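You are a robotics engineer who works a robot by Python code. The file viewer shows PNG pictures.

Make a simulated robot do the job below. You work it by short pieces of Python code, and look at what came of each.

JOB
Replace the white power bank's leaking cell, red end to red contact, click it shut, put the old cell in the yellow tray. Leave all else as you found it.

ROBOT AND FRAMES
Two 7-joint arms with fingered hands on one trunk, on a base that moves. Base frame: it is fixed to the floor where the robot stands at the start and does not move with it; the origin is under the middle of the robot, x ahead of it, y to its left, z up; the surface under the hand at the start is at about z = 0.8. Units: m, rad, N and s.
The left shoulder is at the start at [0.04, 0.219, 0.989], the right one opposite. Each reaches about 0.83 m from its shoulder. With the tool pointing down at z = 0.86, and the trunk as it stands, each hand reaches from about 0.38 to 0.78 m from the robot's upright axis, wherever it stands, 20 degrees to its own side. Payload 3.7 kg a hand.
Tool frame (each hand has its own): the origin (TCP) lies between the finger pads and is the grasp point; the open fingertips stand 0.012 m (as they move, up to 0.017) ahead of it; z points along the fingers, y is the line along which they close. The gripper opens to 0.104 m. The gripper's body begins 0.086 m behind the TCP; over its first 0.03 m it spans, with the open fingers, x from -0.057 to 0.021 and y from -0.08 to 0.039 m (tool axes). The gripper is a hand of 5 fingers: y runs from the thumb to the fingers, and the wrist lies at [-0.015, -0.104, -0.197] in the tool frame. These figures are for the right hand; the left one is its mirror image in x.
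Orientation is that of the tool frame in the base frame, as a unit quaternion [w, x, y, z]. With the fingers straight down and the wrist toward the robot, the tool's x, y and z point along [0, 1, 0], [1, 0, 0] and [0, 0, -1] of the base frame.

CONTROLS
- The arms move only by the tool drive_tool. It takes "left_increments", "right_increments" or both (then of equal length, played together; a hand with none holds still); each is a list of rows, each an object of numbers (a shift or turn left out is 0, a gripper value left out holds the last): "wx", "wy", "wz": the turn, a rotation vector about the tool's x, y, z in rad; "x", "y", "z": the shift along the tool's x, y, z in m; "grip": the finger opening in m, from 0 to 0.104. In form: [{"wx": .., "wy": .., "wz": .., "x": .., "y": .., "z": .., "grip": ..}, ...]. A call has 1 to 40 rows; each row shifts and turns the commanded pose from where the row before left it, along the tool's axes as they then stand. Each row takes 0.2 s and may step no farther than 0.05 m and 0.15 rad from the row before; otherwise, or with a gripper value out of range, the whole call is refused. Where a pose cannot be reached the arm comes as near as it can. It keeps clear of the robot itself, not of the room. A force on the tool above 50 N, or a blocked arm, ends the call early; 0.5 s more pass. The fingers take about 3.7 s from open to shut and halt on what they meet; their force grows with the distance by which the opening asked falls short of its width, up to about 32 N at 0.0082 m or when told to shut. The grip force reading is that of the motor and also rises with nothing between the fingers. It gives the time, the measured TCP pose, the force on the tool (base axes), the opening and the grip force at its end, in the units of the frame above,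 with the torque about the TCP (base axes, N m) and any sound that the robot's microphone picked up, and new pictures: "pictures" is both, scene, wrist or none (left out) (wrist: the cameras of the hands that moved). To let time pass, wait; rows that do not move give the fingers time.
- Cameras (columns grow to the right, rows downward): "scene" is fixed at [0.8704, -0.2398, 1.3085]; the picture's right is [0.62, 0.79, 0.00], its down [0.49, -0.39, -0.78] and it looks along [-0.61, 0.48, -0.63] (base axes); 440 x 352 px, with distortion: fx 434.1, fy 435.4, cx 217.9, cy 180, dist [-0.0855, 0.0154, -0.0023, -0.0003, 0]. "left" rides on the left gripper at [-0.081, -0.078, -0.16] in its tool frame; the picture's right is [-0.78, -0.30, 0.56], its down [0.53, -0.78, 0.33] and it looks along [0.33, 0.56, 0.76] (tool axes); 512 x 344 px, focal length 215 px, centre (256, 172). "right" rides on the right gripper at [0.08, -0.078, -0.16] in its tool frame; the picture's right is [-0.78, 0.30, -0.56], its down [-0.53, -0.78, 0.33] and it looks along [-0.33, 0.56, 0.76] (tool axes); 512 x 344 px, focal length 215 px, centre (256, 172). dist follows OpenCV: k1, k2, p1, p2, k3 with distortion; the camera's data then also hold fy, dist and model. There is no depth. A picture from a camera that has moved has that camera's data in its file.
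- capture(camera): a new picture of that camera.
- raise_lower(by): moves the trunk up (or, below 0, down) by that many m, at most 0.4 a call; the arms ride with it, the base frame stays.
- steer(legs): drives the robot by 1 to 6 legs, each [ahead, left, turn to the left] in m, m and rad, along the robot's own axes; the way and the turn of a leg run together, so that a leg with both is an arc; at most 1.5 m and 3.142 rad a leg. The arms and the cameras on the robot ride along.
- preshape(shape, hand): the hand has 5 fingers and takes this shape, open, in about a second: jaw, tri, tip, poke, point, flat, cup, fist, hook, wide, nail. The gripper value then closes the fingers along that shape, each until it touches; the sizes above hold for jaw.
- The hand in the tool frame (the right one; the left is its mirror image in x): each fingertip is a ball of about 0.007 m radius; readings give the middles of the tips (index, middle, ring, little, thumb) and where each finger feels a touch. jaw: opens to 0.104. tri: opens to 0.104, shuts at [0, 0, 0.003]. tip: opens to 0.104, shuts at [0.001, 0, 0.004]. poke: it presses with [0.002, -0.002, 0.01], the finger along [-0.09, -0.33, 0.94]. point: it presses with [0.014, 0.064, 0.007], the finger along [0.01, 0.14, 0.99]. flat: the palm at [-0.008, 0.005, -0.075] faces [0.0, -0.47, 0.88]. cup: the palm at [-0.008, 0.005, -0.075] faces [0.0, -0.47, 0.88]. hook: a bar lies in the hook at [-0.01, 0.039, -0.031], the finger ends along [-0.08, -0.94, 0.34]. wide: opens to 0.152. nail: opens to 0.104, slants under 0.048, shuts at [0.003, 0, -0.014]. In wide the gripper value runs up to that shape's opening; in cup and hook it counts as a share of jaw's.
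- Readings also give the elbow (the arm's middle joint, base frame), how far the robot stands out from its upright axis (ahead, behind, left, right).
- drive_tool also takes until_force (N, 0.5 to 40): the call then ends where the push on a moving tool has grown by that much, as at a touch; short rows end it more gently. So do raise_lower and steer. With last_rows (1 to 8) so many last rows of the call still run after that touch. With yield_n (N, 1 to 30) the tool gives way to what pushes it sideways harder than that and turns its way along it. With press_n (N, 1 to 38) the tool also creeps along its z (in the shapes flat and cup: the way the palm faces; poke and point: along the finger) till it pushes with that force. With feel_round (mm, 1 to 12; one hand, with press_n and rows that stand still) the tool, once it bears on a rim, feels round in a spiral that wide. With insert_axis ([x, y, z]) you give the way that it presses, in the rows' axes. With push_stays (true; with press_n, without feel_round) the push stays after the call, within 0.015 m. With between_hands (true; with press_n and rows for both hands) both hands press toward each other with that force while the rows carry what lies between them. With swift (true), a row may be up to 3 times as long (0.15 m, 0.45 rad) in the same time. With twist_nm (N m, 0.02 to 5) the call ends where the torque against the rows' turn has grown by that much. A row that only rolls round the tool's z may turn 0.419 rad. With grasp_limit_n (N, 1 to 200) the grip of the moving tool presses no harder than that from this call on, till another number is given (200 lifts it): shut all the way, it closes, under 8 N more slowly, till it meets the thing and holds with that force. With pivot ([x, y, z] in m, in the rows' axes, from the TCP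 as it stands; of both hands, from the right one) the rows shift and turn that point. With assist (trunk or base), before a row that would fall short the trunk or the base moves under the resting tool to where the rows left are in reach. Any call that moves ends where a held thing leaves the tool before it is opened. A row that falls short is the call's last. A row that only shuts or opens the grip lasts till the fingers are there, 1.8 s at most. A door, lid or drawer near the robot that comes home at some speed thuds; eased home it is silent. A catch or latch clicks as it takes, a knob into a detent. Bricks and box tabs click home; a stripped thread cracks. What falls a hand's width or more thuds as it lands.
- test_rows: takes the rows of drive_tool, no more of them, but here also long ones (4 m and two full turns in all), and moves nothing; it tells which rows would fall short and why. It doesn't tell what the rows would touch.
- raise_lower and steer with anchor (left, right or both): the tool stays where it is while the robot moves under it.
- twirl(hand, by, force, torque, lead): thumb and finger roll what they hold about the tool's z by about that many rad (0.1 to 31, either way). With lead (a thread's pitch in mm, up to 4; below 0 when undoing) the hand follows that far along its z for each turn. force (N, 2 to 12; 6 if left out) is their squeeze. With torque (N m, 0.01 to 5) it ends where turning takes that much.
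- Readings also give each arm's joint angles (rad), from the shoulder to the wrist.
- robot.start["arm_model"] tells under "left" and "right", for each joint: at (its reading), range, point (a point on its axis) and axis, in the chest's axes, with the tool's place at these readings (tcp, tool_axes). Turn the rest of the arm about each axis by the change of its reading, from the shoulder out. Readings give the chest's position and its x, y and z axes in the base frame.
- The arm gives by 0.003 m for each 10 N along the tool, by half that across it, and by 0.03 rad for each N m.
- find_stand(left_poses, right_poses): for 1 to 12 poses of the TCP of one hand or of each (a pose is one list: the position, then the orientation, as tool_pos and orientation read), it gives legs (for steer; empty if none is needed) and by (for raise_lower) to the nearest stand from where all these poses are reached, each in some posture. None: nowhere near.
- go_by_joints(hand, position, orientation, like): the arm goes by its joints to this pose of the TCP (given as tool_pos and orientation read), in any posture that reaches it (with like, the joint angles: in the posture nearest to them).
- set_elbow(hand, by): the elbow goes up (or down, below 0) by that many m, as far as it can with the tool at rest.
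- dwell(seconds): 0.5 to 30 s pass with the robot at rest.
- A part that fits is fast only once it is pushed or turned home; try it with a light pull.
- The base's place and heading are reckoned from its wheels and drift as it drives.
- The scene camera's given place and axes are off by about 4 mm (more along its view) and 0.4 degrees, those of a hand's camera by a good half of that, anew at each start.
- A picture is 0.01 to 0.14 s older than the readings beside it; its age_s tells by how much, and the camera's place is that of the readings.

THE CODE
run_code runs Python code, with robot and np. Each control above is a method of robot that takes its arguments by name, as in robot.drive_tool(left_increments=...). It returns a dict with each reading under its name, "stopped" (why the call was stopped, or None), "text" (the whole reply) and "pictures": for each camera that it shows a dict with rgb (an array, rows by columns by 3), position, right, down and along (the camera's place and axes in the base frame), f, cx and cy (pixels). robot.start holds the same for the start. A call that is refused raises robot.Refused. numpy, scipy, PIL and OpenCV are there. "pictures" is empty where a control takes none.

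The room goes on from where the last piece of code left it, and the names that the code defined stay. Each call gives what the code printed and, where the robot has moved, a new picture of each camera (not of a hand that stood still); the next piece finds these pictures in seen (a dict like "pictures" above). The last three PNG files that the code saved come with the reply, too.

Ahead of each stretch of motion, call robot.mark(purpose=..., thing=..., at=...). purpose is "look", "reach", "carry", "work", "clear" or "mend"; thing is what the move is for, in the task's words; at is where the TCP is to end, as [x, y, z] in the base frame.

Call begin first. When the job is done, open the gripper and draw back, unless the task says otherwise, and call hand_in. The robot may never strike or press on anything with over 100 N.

Request:
begin()

```text
The code runs in /workdir/runs/start0.
t: 0.0
left_tool_pos: [0.4287, 0.2943, 0.9386]
left_orientation: [0.0, 0.707, 0.707, -0.002]
left_wrist_force: [0.4, -0.5, -0.7]
left_moment: [-0.01, 0.01, -0.02]
left_gripper_width: 0.1039
left_grasp_force: 0.0
left_shape: jaw
left_fingertips: [[-0.0059, 0.0586, 0.0034], [0.0112, 0.0586, 0.0043], [0.0278, 0.0594, -0.0001], [0.0432, 0.057, -0.0187], [-0.0005, -0.059, 0.0028]]
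left_joint angles: [1.089, 0.939, -0.349, 2.128, 1.15, -1.997, 0.716]
left_elbow: [0.2194, 0.4731, 0.9143]
right_tool_pos: [0.4859, -0.0768, 0.9442]
right_orientation: [0.0, 0.707, 0.707, -0.001]
right_wrist_force: [-0.6, 0.3, 0.9]
right_moment: [0.02, 0.0, 0.0]
right_gripper_width: 0.1039
right_grasp_force: 0.0
right_shape: jaw
right_fingertips: [[0.0064, 0.0581, 0.0035], [-0.0105, 0.0596, 0.004], [-0.0277, 0.0586, -0.0004], [-0.0429, 0.0567, -0.0189], [0.0006, -0.0595, 0.0017]]
right_joint angles: [1.63, 0.487, -1.119, 1.874, -2.032, 1.845, -1.937]
right_elbow: [0.3292, -0.3507, 1.0148]
trunk travel left (down, up): [-0.226, 0.245]
robot x, y, heading: [-0.0046, 0.0051, 0.005]
stands out: [0.562, 0.427, 0.552, 0.422]
chest position: [0.0006, 0.0015, 0.9889]
chest axes: [[1.0, 0.0, -0.0014], [0.0, 1.0, -0.0009], [0.0014, 0.0009, 1.0]]
at 0 s; pictures: scene, right, left
```

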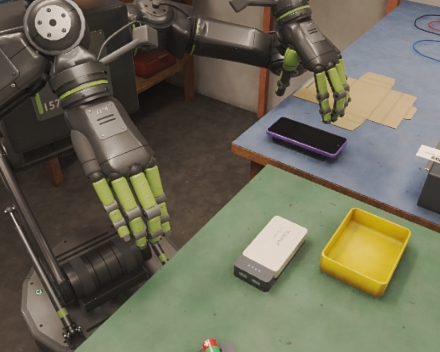

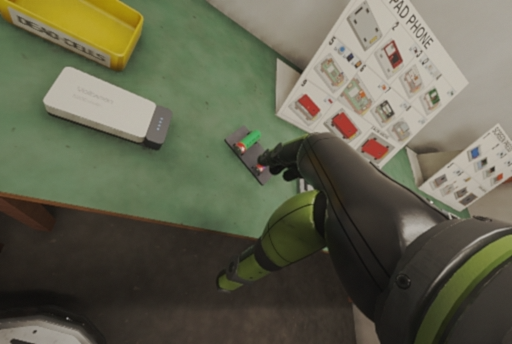

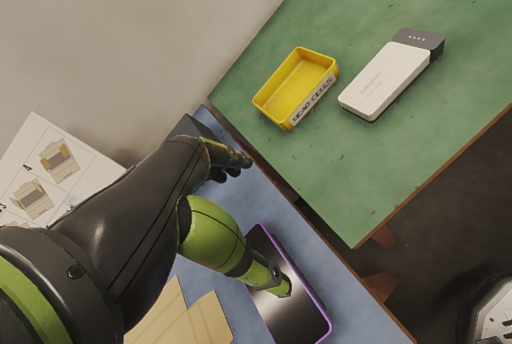

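```python
from PIL import Image
import cv2
print(robot.start.keys())
print(robot.start['text'][:200])
P=robot.start['pictures']
for k,v in P.items():
    print(k,{a:(b if a!='rgb' else b.shape) for a,b in v.items()})
    Image.fromarray(v['rgb']).resize((v['rgb'].shape[1]*3,v['rgb'].shape[0]*3),Image.LANCZOS).save(f'{k}.png')
print(robot.start['arm_model'])
```

```text
dict_keys(['stopped', 'text', 't', 'left_tool_pos', 'left_orientation', 'left_wrist_force', 'left_moment', 'left_gripper_width', 'left_grasp_force', 'left_shape', 'left_fingertips', 'left_joint angles', 'left_elbow', 'right_tool_pos', 'right_orientation', 'right_wrist_force', 'right_moment', 'right_gripper_width', 'right_grasp_force', 'right_shape', 'right_fingertips', 'right_joint angles', 'right_elbow', 'trunk travel left (down, up)', 'robot x, y, heading', 'stands out', 'chest position', 'chest axes', 'pictures', 'arm_model'])
t: 0.0
left_tool_pos: [0.4287, 0.2943, 0.9386]
left_orientation: [0.0, 0.707, 0.707, -0.002]
left_wrist_force: [0.4, -0.5, -0.7]
left_moment: [-0.01, 0.01, -0.02]
left_gripper_width: 0.1039
left_grasp
scene {'position': array([ 0.8704, -0.2398,  1.3085]), 'right': array([0.6191, 0.7853, 0.    ]), 'down': array([ 0.4938, -0.3894, -0.7775]), 'along': array([-0.6106,  0.4814, -0.6289]), 'f': 434.1, 'cx': 217.9, 'cy': 180.0, 'fy': 435.4, 'dist': array([-0.0855,  0.0154, -0.0023, -0.0003,  0.    ]), 'model': 'radial', 'age_s': 0.015, 'rgb': (352, 440, 3)}
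right {'position': array([0.406 , 0.0024, 1.1032]), 'right': array([ 0.2962, -0.7763,  0.5564]), 'down': array([-0.7765, -0.535 , -0.3331]), 'along': array([ 0.5562, -0.3334, -0.7612]), 'f': 214.6, 'cx': 256.0, 'cy': 172.0, 'age_s': 0.042, 'rgb': (344, 512, 3)}
left {'position': array([0.351 , 0.2154, 1.0988]), 'right': array([-0.2965, -0.7765, -0.5561]), 'down': array([-0.7774,  0.5343, -0.3317]), 'along': array([ 0.5548,  0.3339, -0.762 ]), 'f': 214.6, 'cx': 256.0, 'cy': 172.0, 'age_s': 0.035, 'rgb': (344, 512, 3)}
{'left': {'at': [1.08909, 0.93829, -0.34837, 2.12721, 1.15, -1.99648, 0.71593], 'range': [[-1.15192, 2.96706], [-0.40143, 2.56563], [-2.56563, 2.56563], [0.03491, 2.51327], [-2.86234, 2.86234], [-2.00713, 2.00713], [-3.00197, 3.00197]], 'point': [[0.0386, 0.1497, 0.0008], [0.0386, 0.2182, 0.0008], [0.0885, 0.295, -0.0251], [0.2185, 0.4701, -0.0714], [0.2626, 0.4256, 0.0011], [0.3221, 0.3065, 0.1491], [0.3553, 0.3066, 0.1053]], 'axis': [[0.0, -1.0, -0.0009], [0.462, -0.0008, 0.8869], [-0.5243, -0.8068, 0.2723], [0.5147, -0.5551, -0.6535], [-0.2991, 0.5981, -0.7436], [-0.5231, -0.7544, -0.3964], [-0.6033, -0.0007, 0.7975]], 'slides': [False, False, False, False, False, False, False], 'tcp': [0.4269, 0.2917, -0.0479], 'tool_axes': [[-0.0004, 1.0, 0.0006], [1.0, 0.0004, 0.0018], [0.0018, 0.0006, -1.0]]}, 'right': {'at': [1.63031, 0.48695, -1.11945, 1.87518, -2.03104, 1.84499, -1.93679], 'range': [[-1.15192, 2.96706], [-0.40143, 2.56563], [-2.56563, 2.56563], [0.03491, 2.51327], [-2.86234, 2.86234], [-2.00713, 2.00713], [-3.00197, 3.00197]], 'point': [[0.0386, -0.1516, 0.0005], [0.0386, -0.2201, 0.0004], [0.1225, -0.2646, 0.0055], [0.3263, -0.3526, 0.0266], [0.3559, -0.2726, 0.0702], [0.378, -0.0937, 0.1547], [0.4112, -0.0937, 0.1109]], 'axis': [[0.0, -1.0, -0.0009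], [0.061, 0.0009, -0.9981], [0.8821, -0.468, 0.0535], [-0.2586, -0.3863, 0.8854], [0.1112, 0.8985, 0.4246], [-0.7448, 0.3582, -0.563], [0.6032, 0.0009, -0.7976]], 'slides': [False, False, False, False, False, False, False], 'tcp': [0.4828, -0.0785, -0.0423], 'tool_axes': [[-0.0002, 1.0, 0.0009], [1.0, 0.0002, 0.0018], [0.0018, 0.0009, -1.0]]}}
at 0 s; pictures: scene.png, right.png, left.png
```

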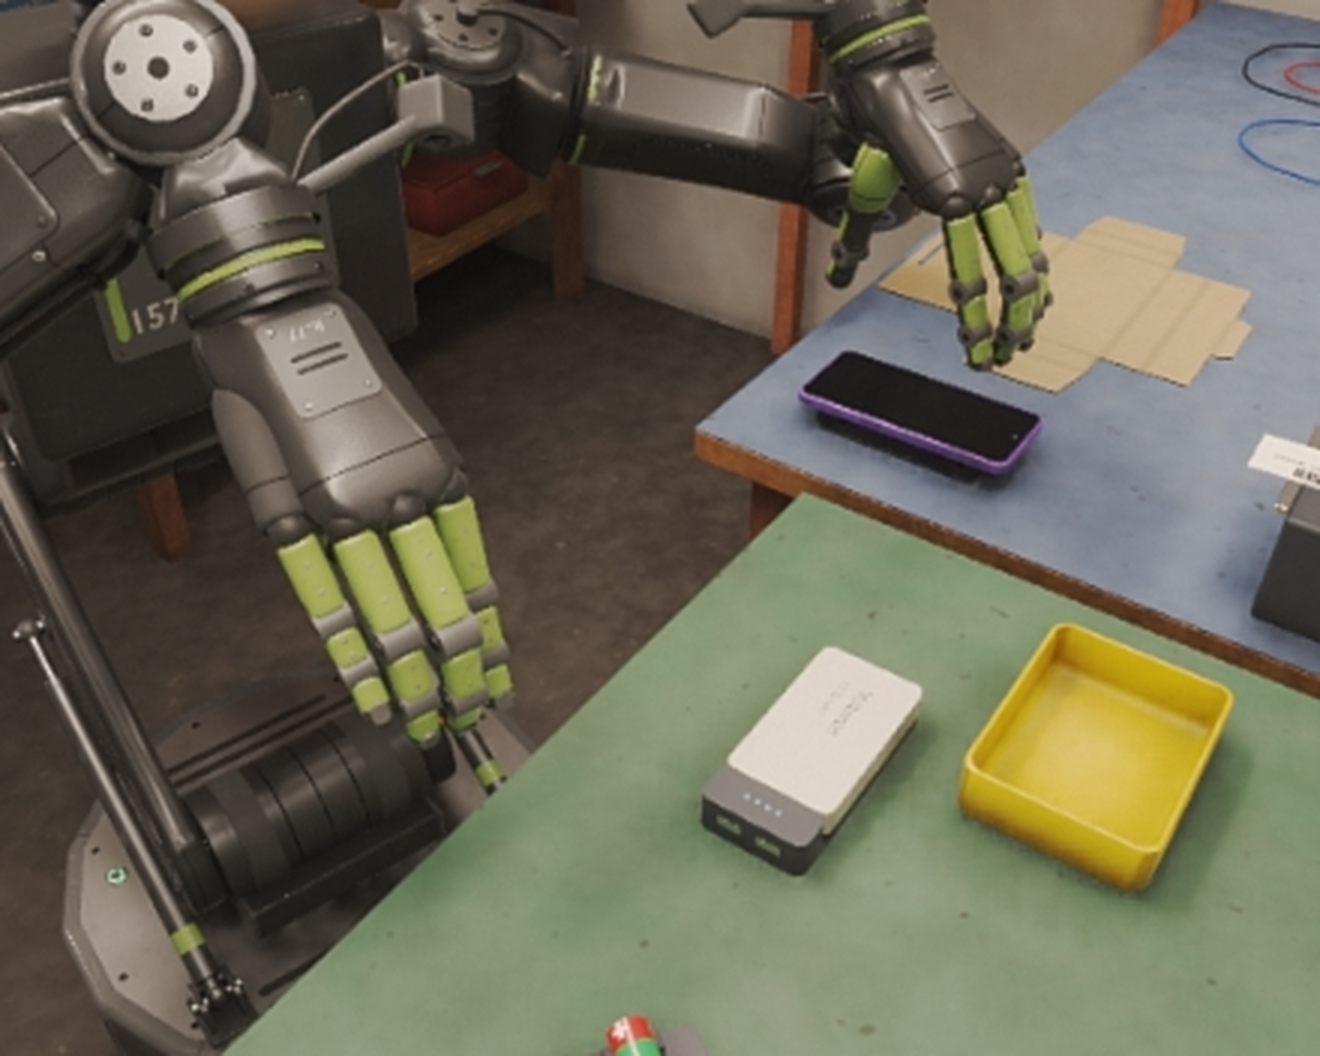

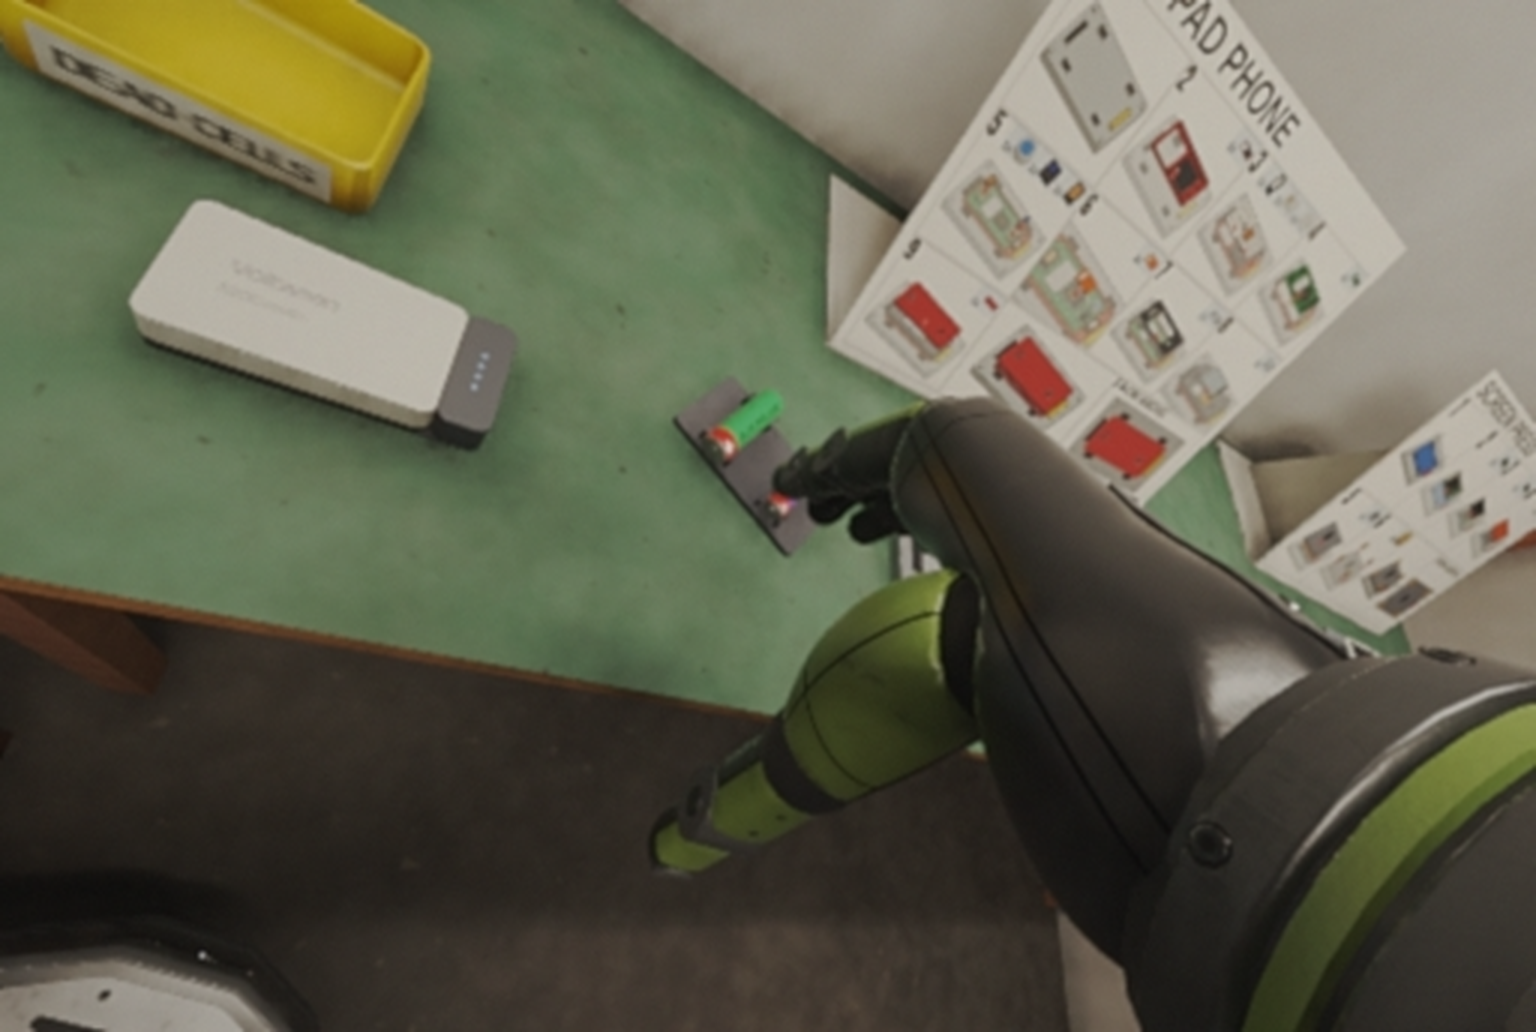

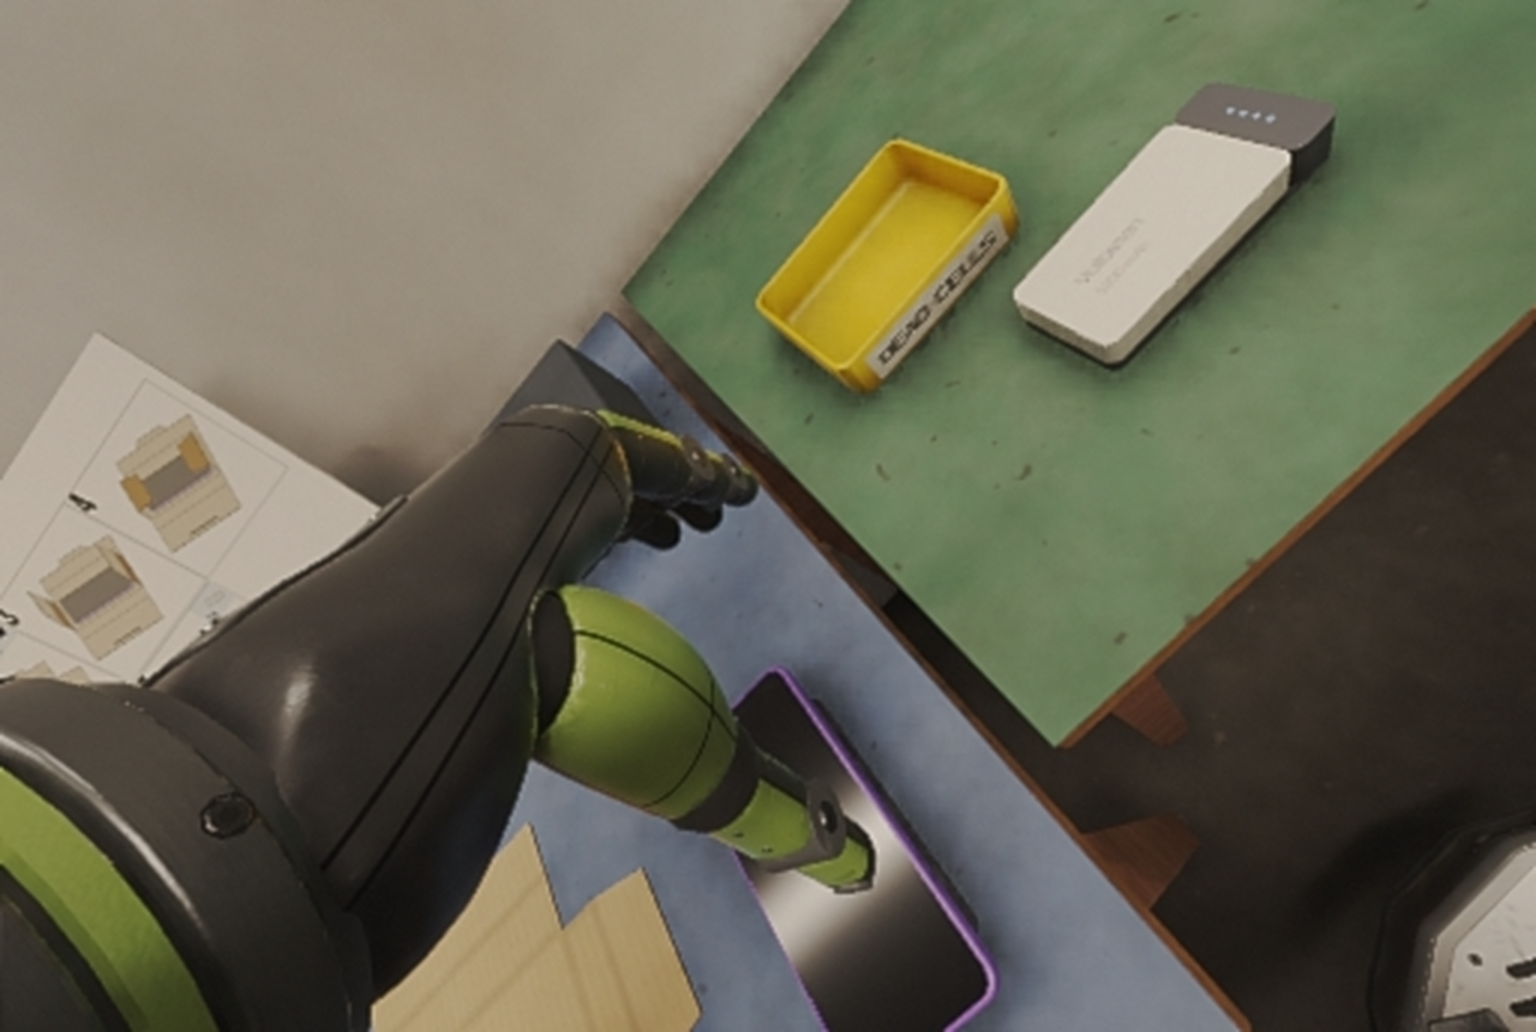

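```python
from scipy.spatial.transform import Rotation as Rot
from PIL import ImageDraw
def cap(cam,n=6):
    ims=[]
    for i in range(n):
        r=robot.capture(camera=cam); p=r['pictures'][cam]; ims.append(p['rgb'].astype(float))
    p=dict(p); p['rgb']=np.clip(np.mean(ims,0),0,255).astype(np.uint8); p['f32']=np.mean(ims,0)
    return p
def zoom(p,x0,y0,x1,y1,name,s=None,grid=10,pts=None,gain=1.0,gamma=1.0,lines=None):
    if s is None: s=max(1,int(1100/max(x1-x0,y1-y0)))
    a=p['rgb'].astype(float)
    a=np.clip(255*((a*gain/255).clip(0,1))**gamma,0,255).astype(np.uint8)
    im=Image.fromarray(a).crop((x0,y0,x1,y1)).resize(((x1-x0)*s,(y1-y0)*s),Image.BICUBIC)
    d=ImageDraw.Draw(im)
    T=lambda u,v:((u-x0+0.5)*s,(v-y0+0.5)*s)
    if grid:
        for x in range((x0//grid+1)*grid,x1,grid):
            X=T(x,0)[0]; d.line([(X,0),(X,8)],fill=(0,255,255)); d.text((X+2,8),str(x),fill=(0,255,255))
        for y in range((y0//grid+1)*grid,y1,grid):
            Y=T(0,y)[1]; d.line([(0,Y),(8,Y)],fill=(0,255,255)); d.text((10,Y-4),str(y),fill=(0,255,255))
    if pts is not None:
        for u,v in pts:
            X,Y=T(u,v); d.ellipse([X-2,Y-2,X+2,Y+2],fill=(255,0,255))
    if lines is not None:
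        for L in lines:
            d.line([T(u,v) for u,v in L],fill=(255,0,255))
    im.save(name); return s
def Kd(p):
    K=np.array([[p['f'],0,p['cx']],[0,p.get('fy',p['f']),p['cy']],[0,0,1.]])
    return K,np.array(p.get('dist',np.zeros(5)),float)
def Rc(p): return np.array([p['right'],p['down'],p['along']])
def ray(p,u,v):
    K,d=Kd(p)
    x=cv2.undistortPoints(np.array([[[u,v]]],float),K,d)[0,0]
    r=Rc(p).T@np.array([x[0],x[1],1]); return np.array(p['position']),r/np.linalg.norm(r)
def onz(p,u,v,z):
    o,r=ray(p,u,v); return o+r*(z-o[2])/r[2]
def proj(p,X):
    X=np.atleast_2d(np.array(X,float)); K,d=Kd(p)
    c=(X-p['position'])@Rc(p).T
    return cv2.projectPoints(c,np.zeros(3),np.zeros(3),K,d)[0][:,0]
def tri(*obs):
    A=np.zeros((3,3));b=np.zeros(3)
    for p,u,v in obs:
        o,r=ray(p,u,v);M=np.eye(3)-np.outer(r,r);A+=M;b+=M@o
    X=np.linalg.solve(A,b)
    return X,[np.round(proj(p,X)[0]-[u,v],1) for p,u,v in obs]
np.set_printoptions(precision=4,suppress=True)
S0=cap('scene');R0=cap('right');L0=cap('left')
print(zoom(S0,220,200,330,310,'a.png'),zoom(R0,35,55,185,165,'b.png'),zoom(L0,330,20,455,130,'c.png'))
```

```text
10 7 8
at 0 s; pictures: a.png, b.png, c.png
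```

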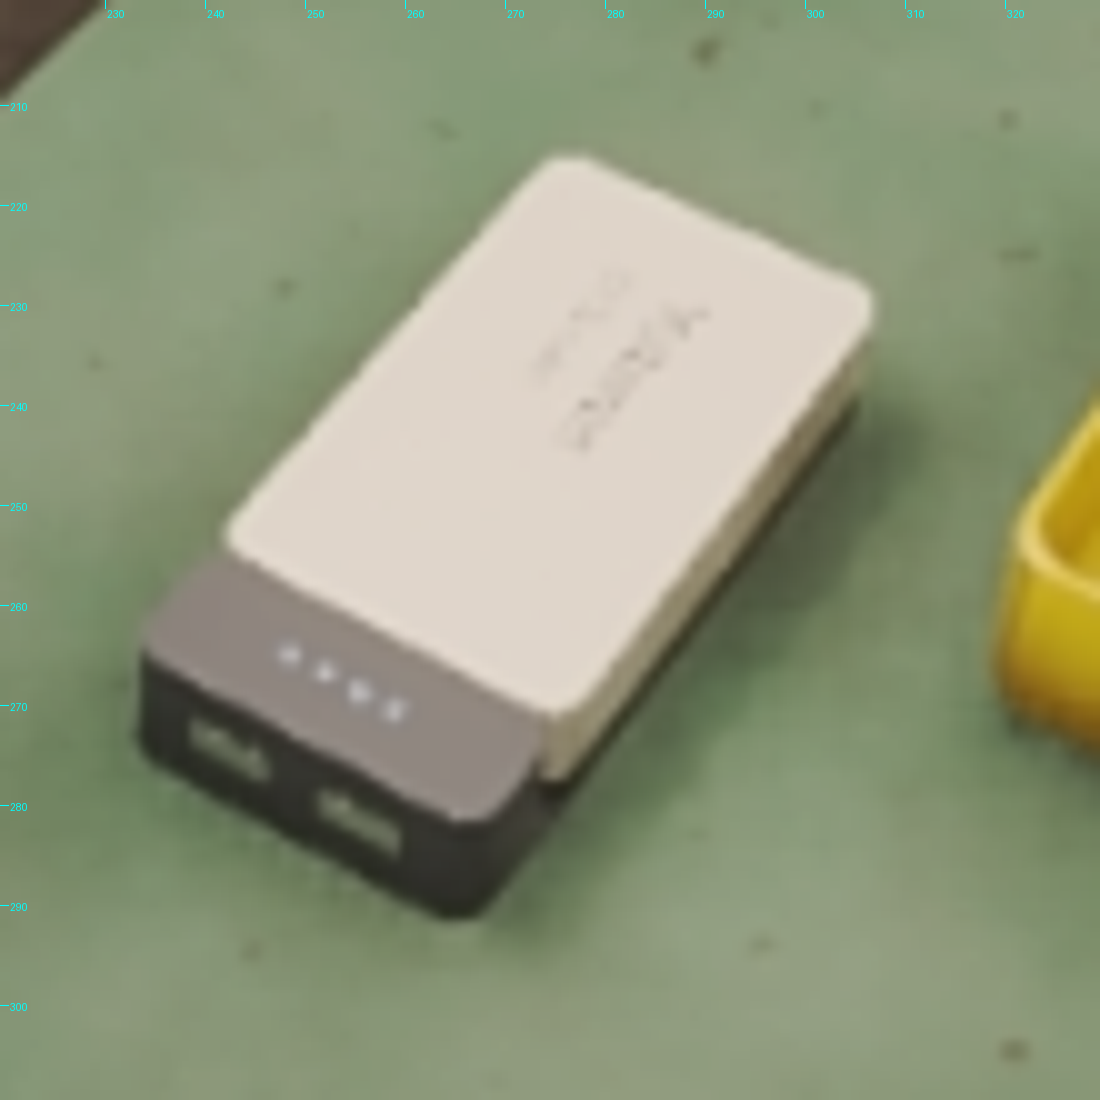

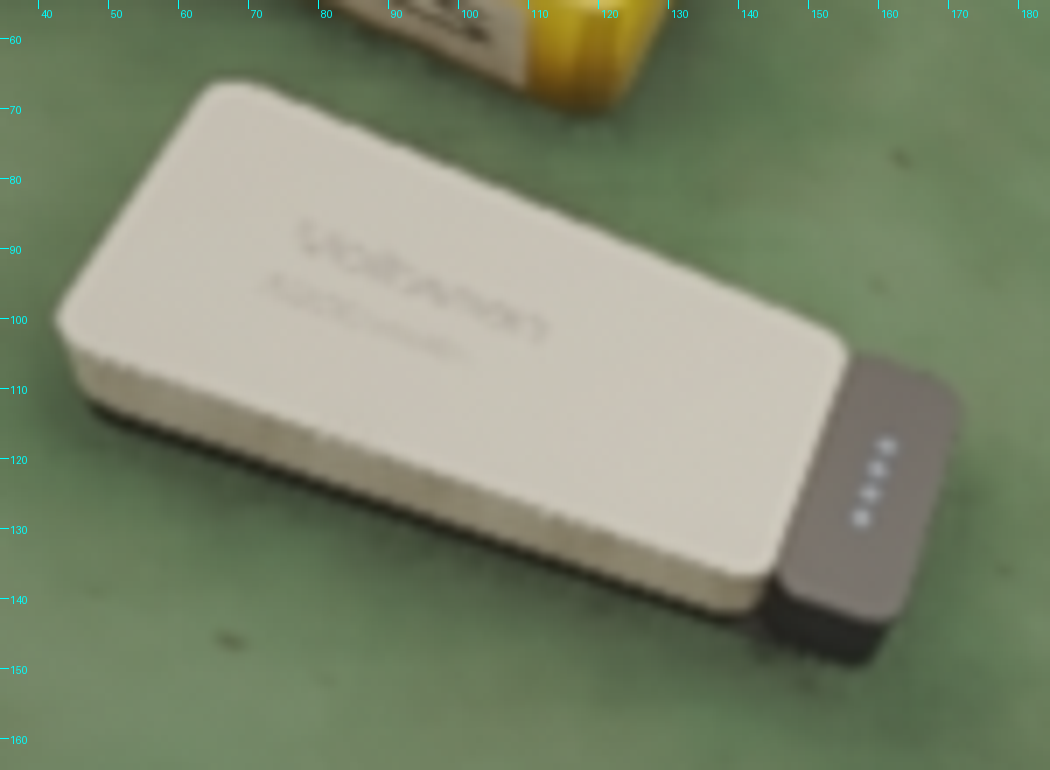

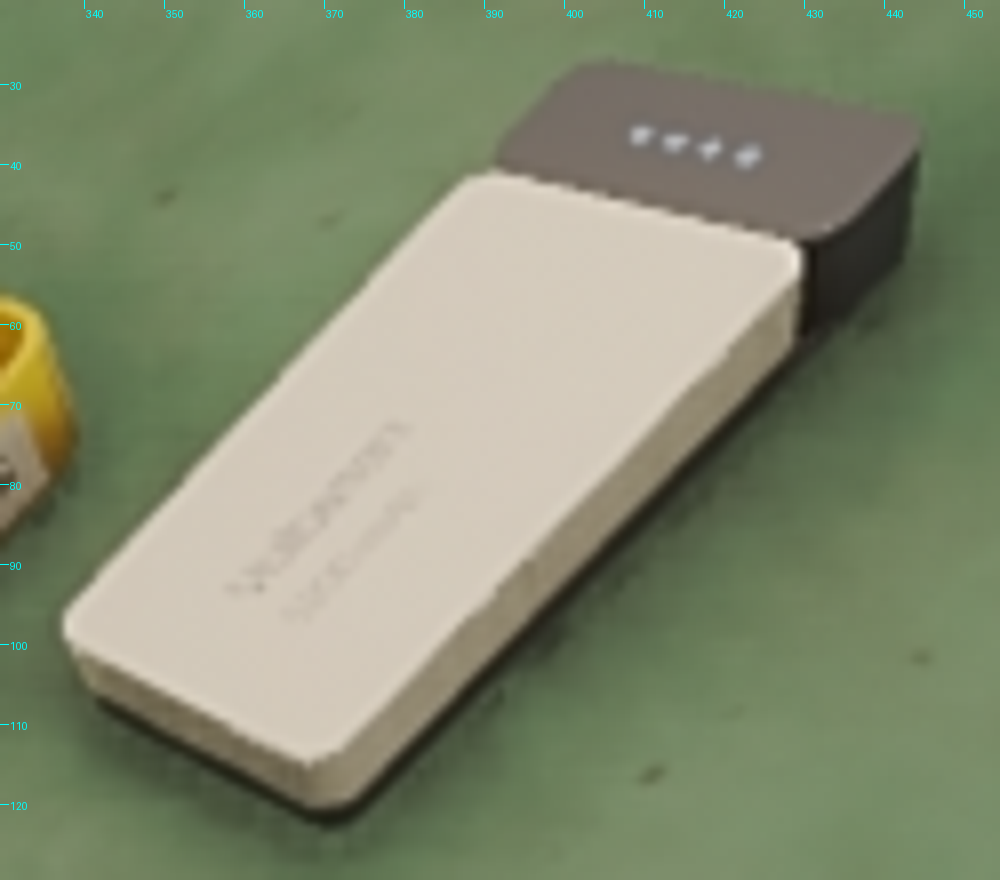

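```python
print(tri((S0,258.8,270.5),(R0,161.3,118),(L0,409.7,36.2)))
print(tri((S0,248.4,264.8),(R0,157.6,128.5),(L0,423,38.9)))
print(tri((R0,161.3,118),(L0,409.7,36.2)),tri((R0,157.6,128.5),(L0,423,38.9)))
print('spot',tri((S0,248,228.2),(R0,67.5,146),(L0,411,116.2)),tri((R0,67.5,146),(L0,411,116.2)))
print('spot',tri((S0,321,304.5),(R0,163.2,77),(L0,350.3,43.9)),tri((R0,163.2,77),(L0,350.3,43.9)))
zoom(R0,210,110,320,210,'a.png');zoom(S0,180,320,260,352,'b.png')
```

```text
(array([0.5954, 0.0497, 0.8214]), [array([-0.8,  1.3]), array([-2.3, -1.4]), array([ 1.2, -1.5])])
(array([0.5779, 0.0447, 0.8213]), [array([-1.1,  1.3]), array([-2.2, -1.6]), array([ 1.1, -1.2])])
(array([0.6008, 0.0475, 0.814 ]), [array([ 0.1, -0.1]), array([0.1, 0.1])]) (array([0.5823, 0.0424, 0.8144]), [array([ 0.1, -0.3]), array([0.2, 0.2])])
spot (array([0.5044, 0.1108, 0.7959]), [array([-0.6,  1.2]), array([-3.5, -1.2]), array([ 0.9, -1.2])]) (array([0.5075, 0.11  , 0.7883]), [array([-0. ,  0.1]), array([-0., -0.])])
spot (array([0.6816, 0.0914, 0.7981]), [array([-0.1,  1.3]), array([-2. , -1.5]), array([ 1.4, -1.1])]) (array([0.6904, 0.0905, 0.7892]), [array([ 0.1, -0.3]), array([0.2, 0.2])])
at 0 s; pictures: a.png, b.png
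```

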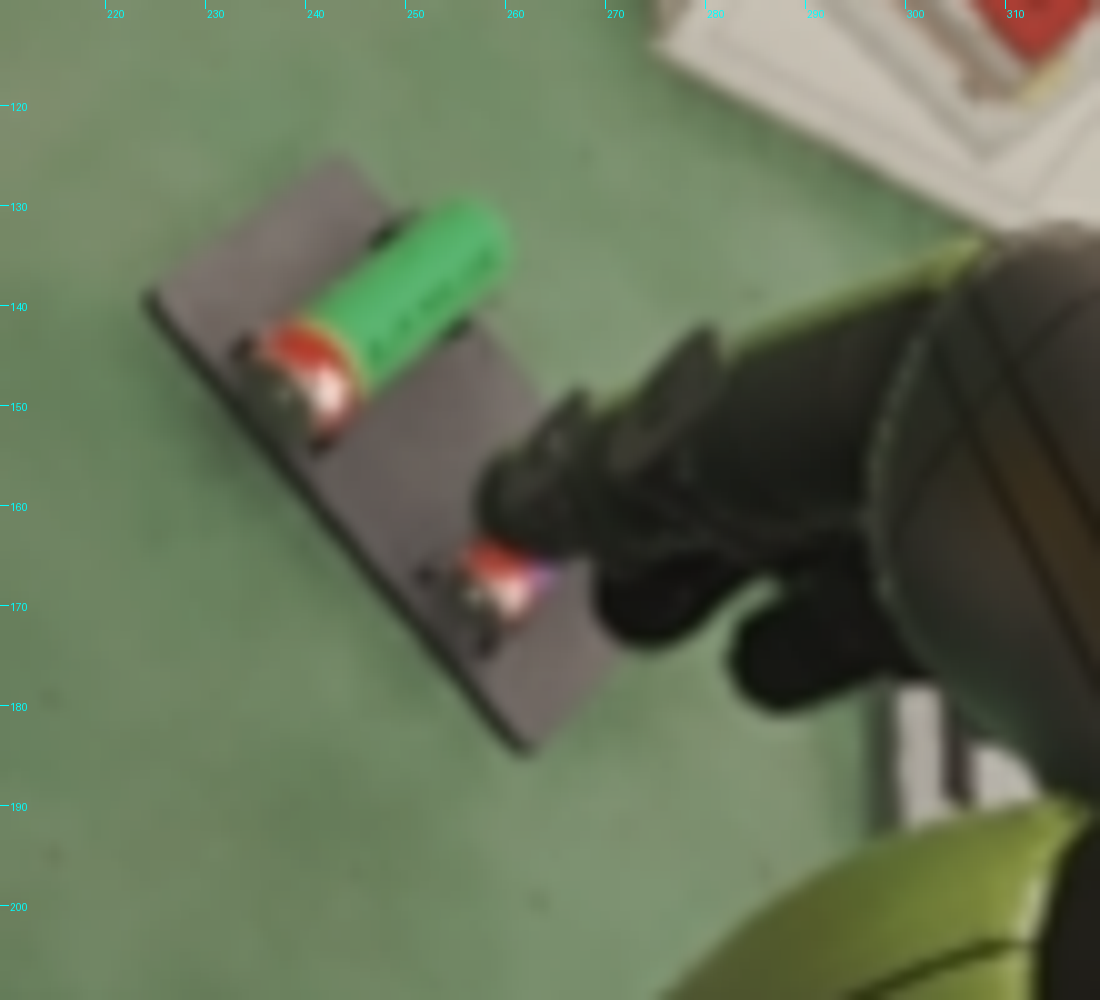

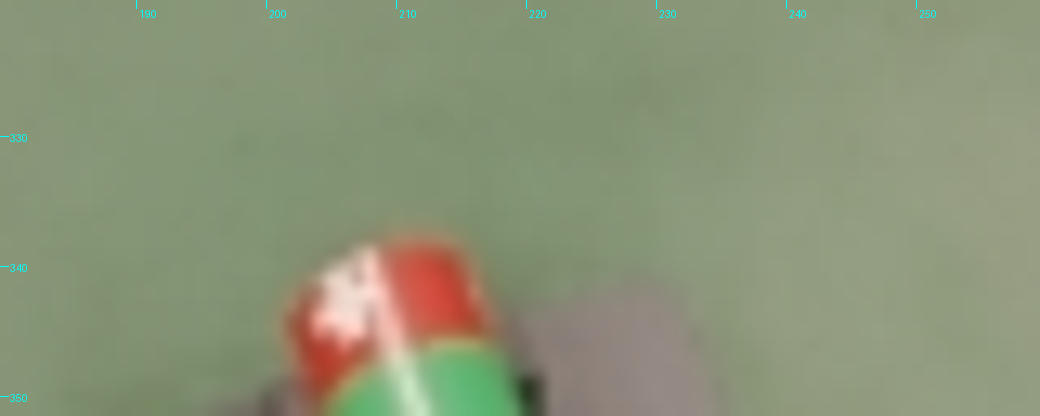

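```python
def Rq(q): return Rot.from_quat([q[1],q[2],q[3],q[0]]).as_matrix()
def qR(R):
    q=Rot.from_matrix(R).as_quat(); return [q[3],q[0],q[1],q[2]]
def ortho(p,z,xr,yr,res=0.00025,name=None,gain=1,gamma=1,pts=None,step=0.01):
    # up = +x, left = +y
    xs=np.arange(xr[1],xr[0],-res); ys=np.arange(yr[1],yr[0],-res)
    Y,X=np.meshgrid(ys,xs)
    uv=proj(p,np.c_[X.ravel(),Y.ravel(),np.full(X.size,z)]).reshape(*X.shape,2).astype(np.float32)
    a=np.clip(255*((p['rgb'].astype(float)*gain/255).clip(0,1))**gamma,0,255).astype(np.uint8)
    im=Image.fromarray(cv2.remap(a,uv[...,0],uv[...,1],cv2.INTER_CUBIC))
    d=ImageDraw.Draw(im)
    for x in np.arange(np.ceil(xr[0]/step)*step,xr[1],step):
        r=(xr[1]-x)/res; d.line([(0,r),(8,r)],fill=(0,255,255)); d.text((10,r-4),f'{x:.2f}',fill=(0,255,255))
        for y in np.arange(np.ceil(yr[0]/step)*step,yr[1],step):
            c=(yr[1]-y)/res; d.point([(c,r),(c+1,r),(c,r+1),(c+1,r+1)],fill=(0,0,255))
    for y in np.arange(np.ceil(yr[0]/step)*step,yr[1],step):
        c=(yr[1]-y)/res; d.line([(c,0),(c,8)],fill=(0,255,255)); d.text((c-10,10),f'{y:.2f}',fill=(0,255,255))
    if pts is not None:
        for q in pts:
            r=(xr[1]-q[0])/res;c=(yr[1]-q[1])/res; d.ellipse([c-2,r-2,c+2,r+2],fill=(255,0,255))
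    if name: im.save(name)
    return im
st=robot.start
def tips(r,h): return np.array(r[h+'_tool_pos'])+np.array(r[h+'_fingertips'])@Rq(r[h+'_orientation']).T
zoom(R0,200,120,320,310,'a.png',pts=proj(R0,tips(st,'right')),gamma=0.7)
zoom(L0,190,120,310,310,'b.png',pts=proj(L0,tips(st,'left')),gamma=0.7)
zoom(S0,100,60,370,280,'c.png',pts=np.r_[proj(S0,tips(st,'left')),proj(S0,tips(st,'right'))],gamma=0.7,s=5)
```

```text
at 0 s; pictures: a.png, b.png, c.png
```

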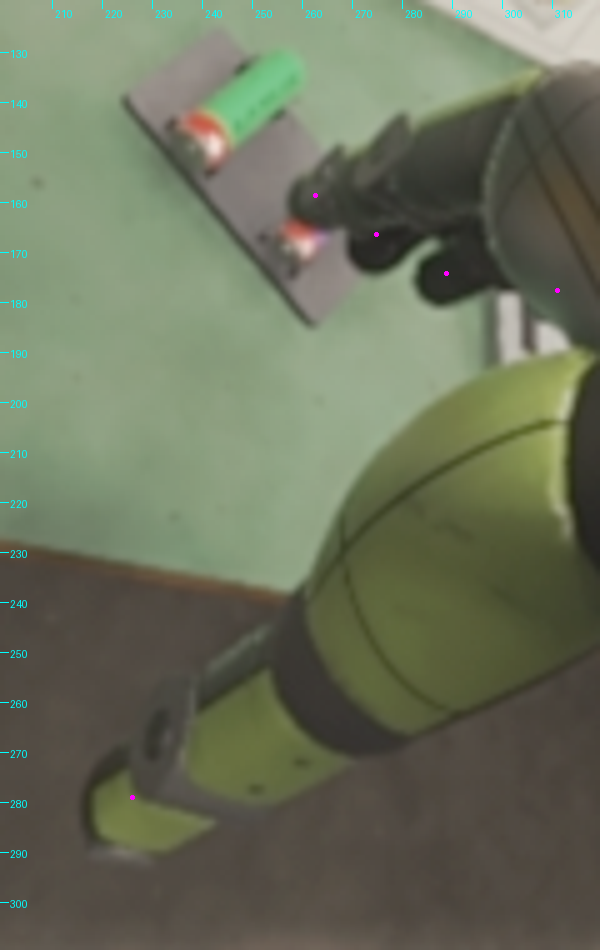

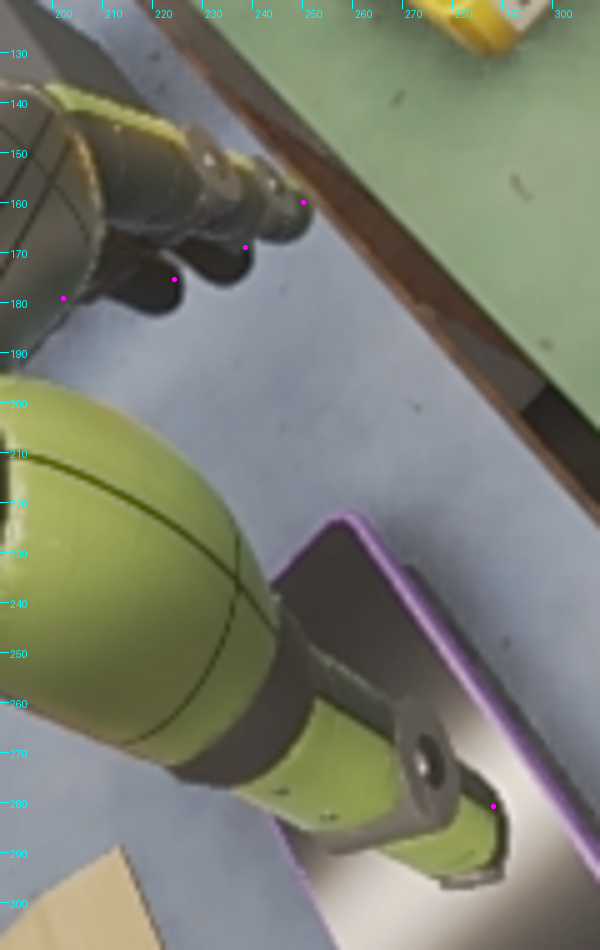

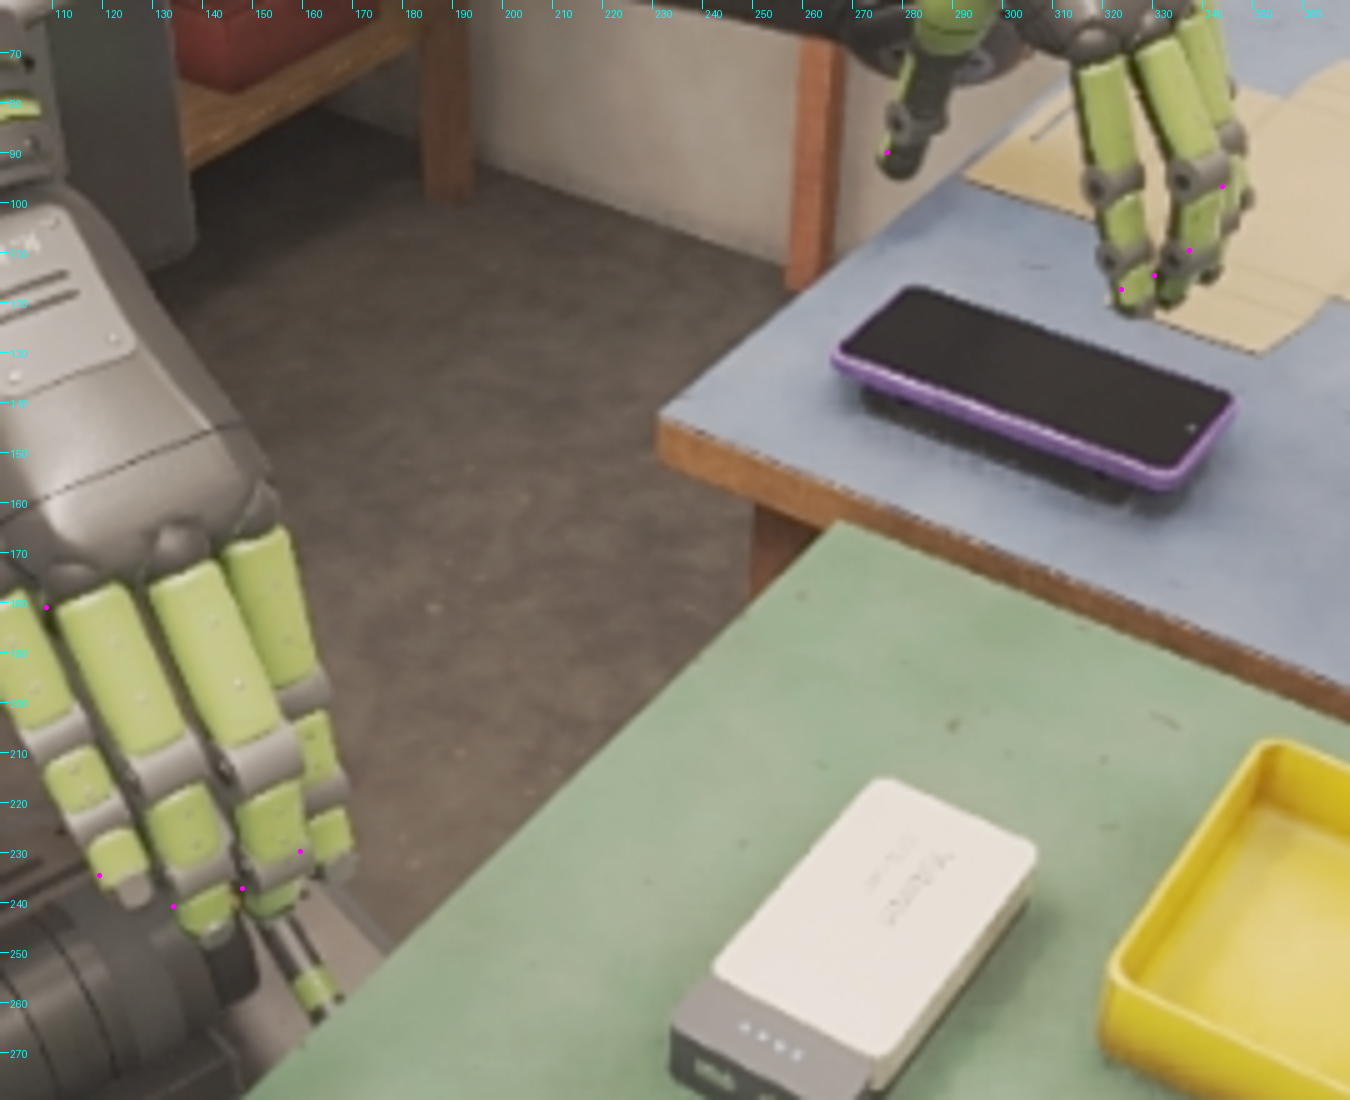

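```python
ortho(S0,0.822,(0.49,0.76),(0.0,0.26),name='a.png')
ortho(R0,0.818,(0.49,0.76),(0.0,0.26),name='b.png')
ortho(L0,0.818,(0.49,0.76),(0.0,0.26),name='c.png');
```

```text
at 0 s; pictures: a.png, b.png, c.png
```

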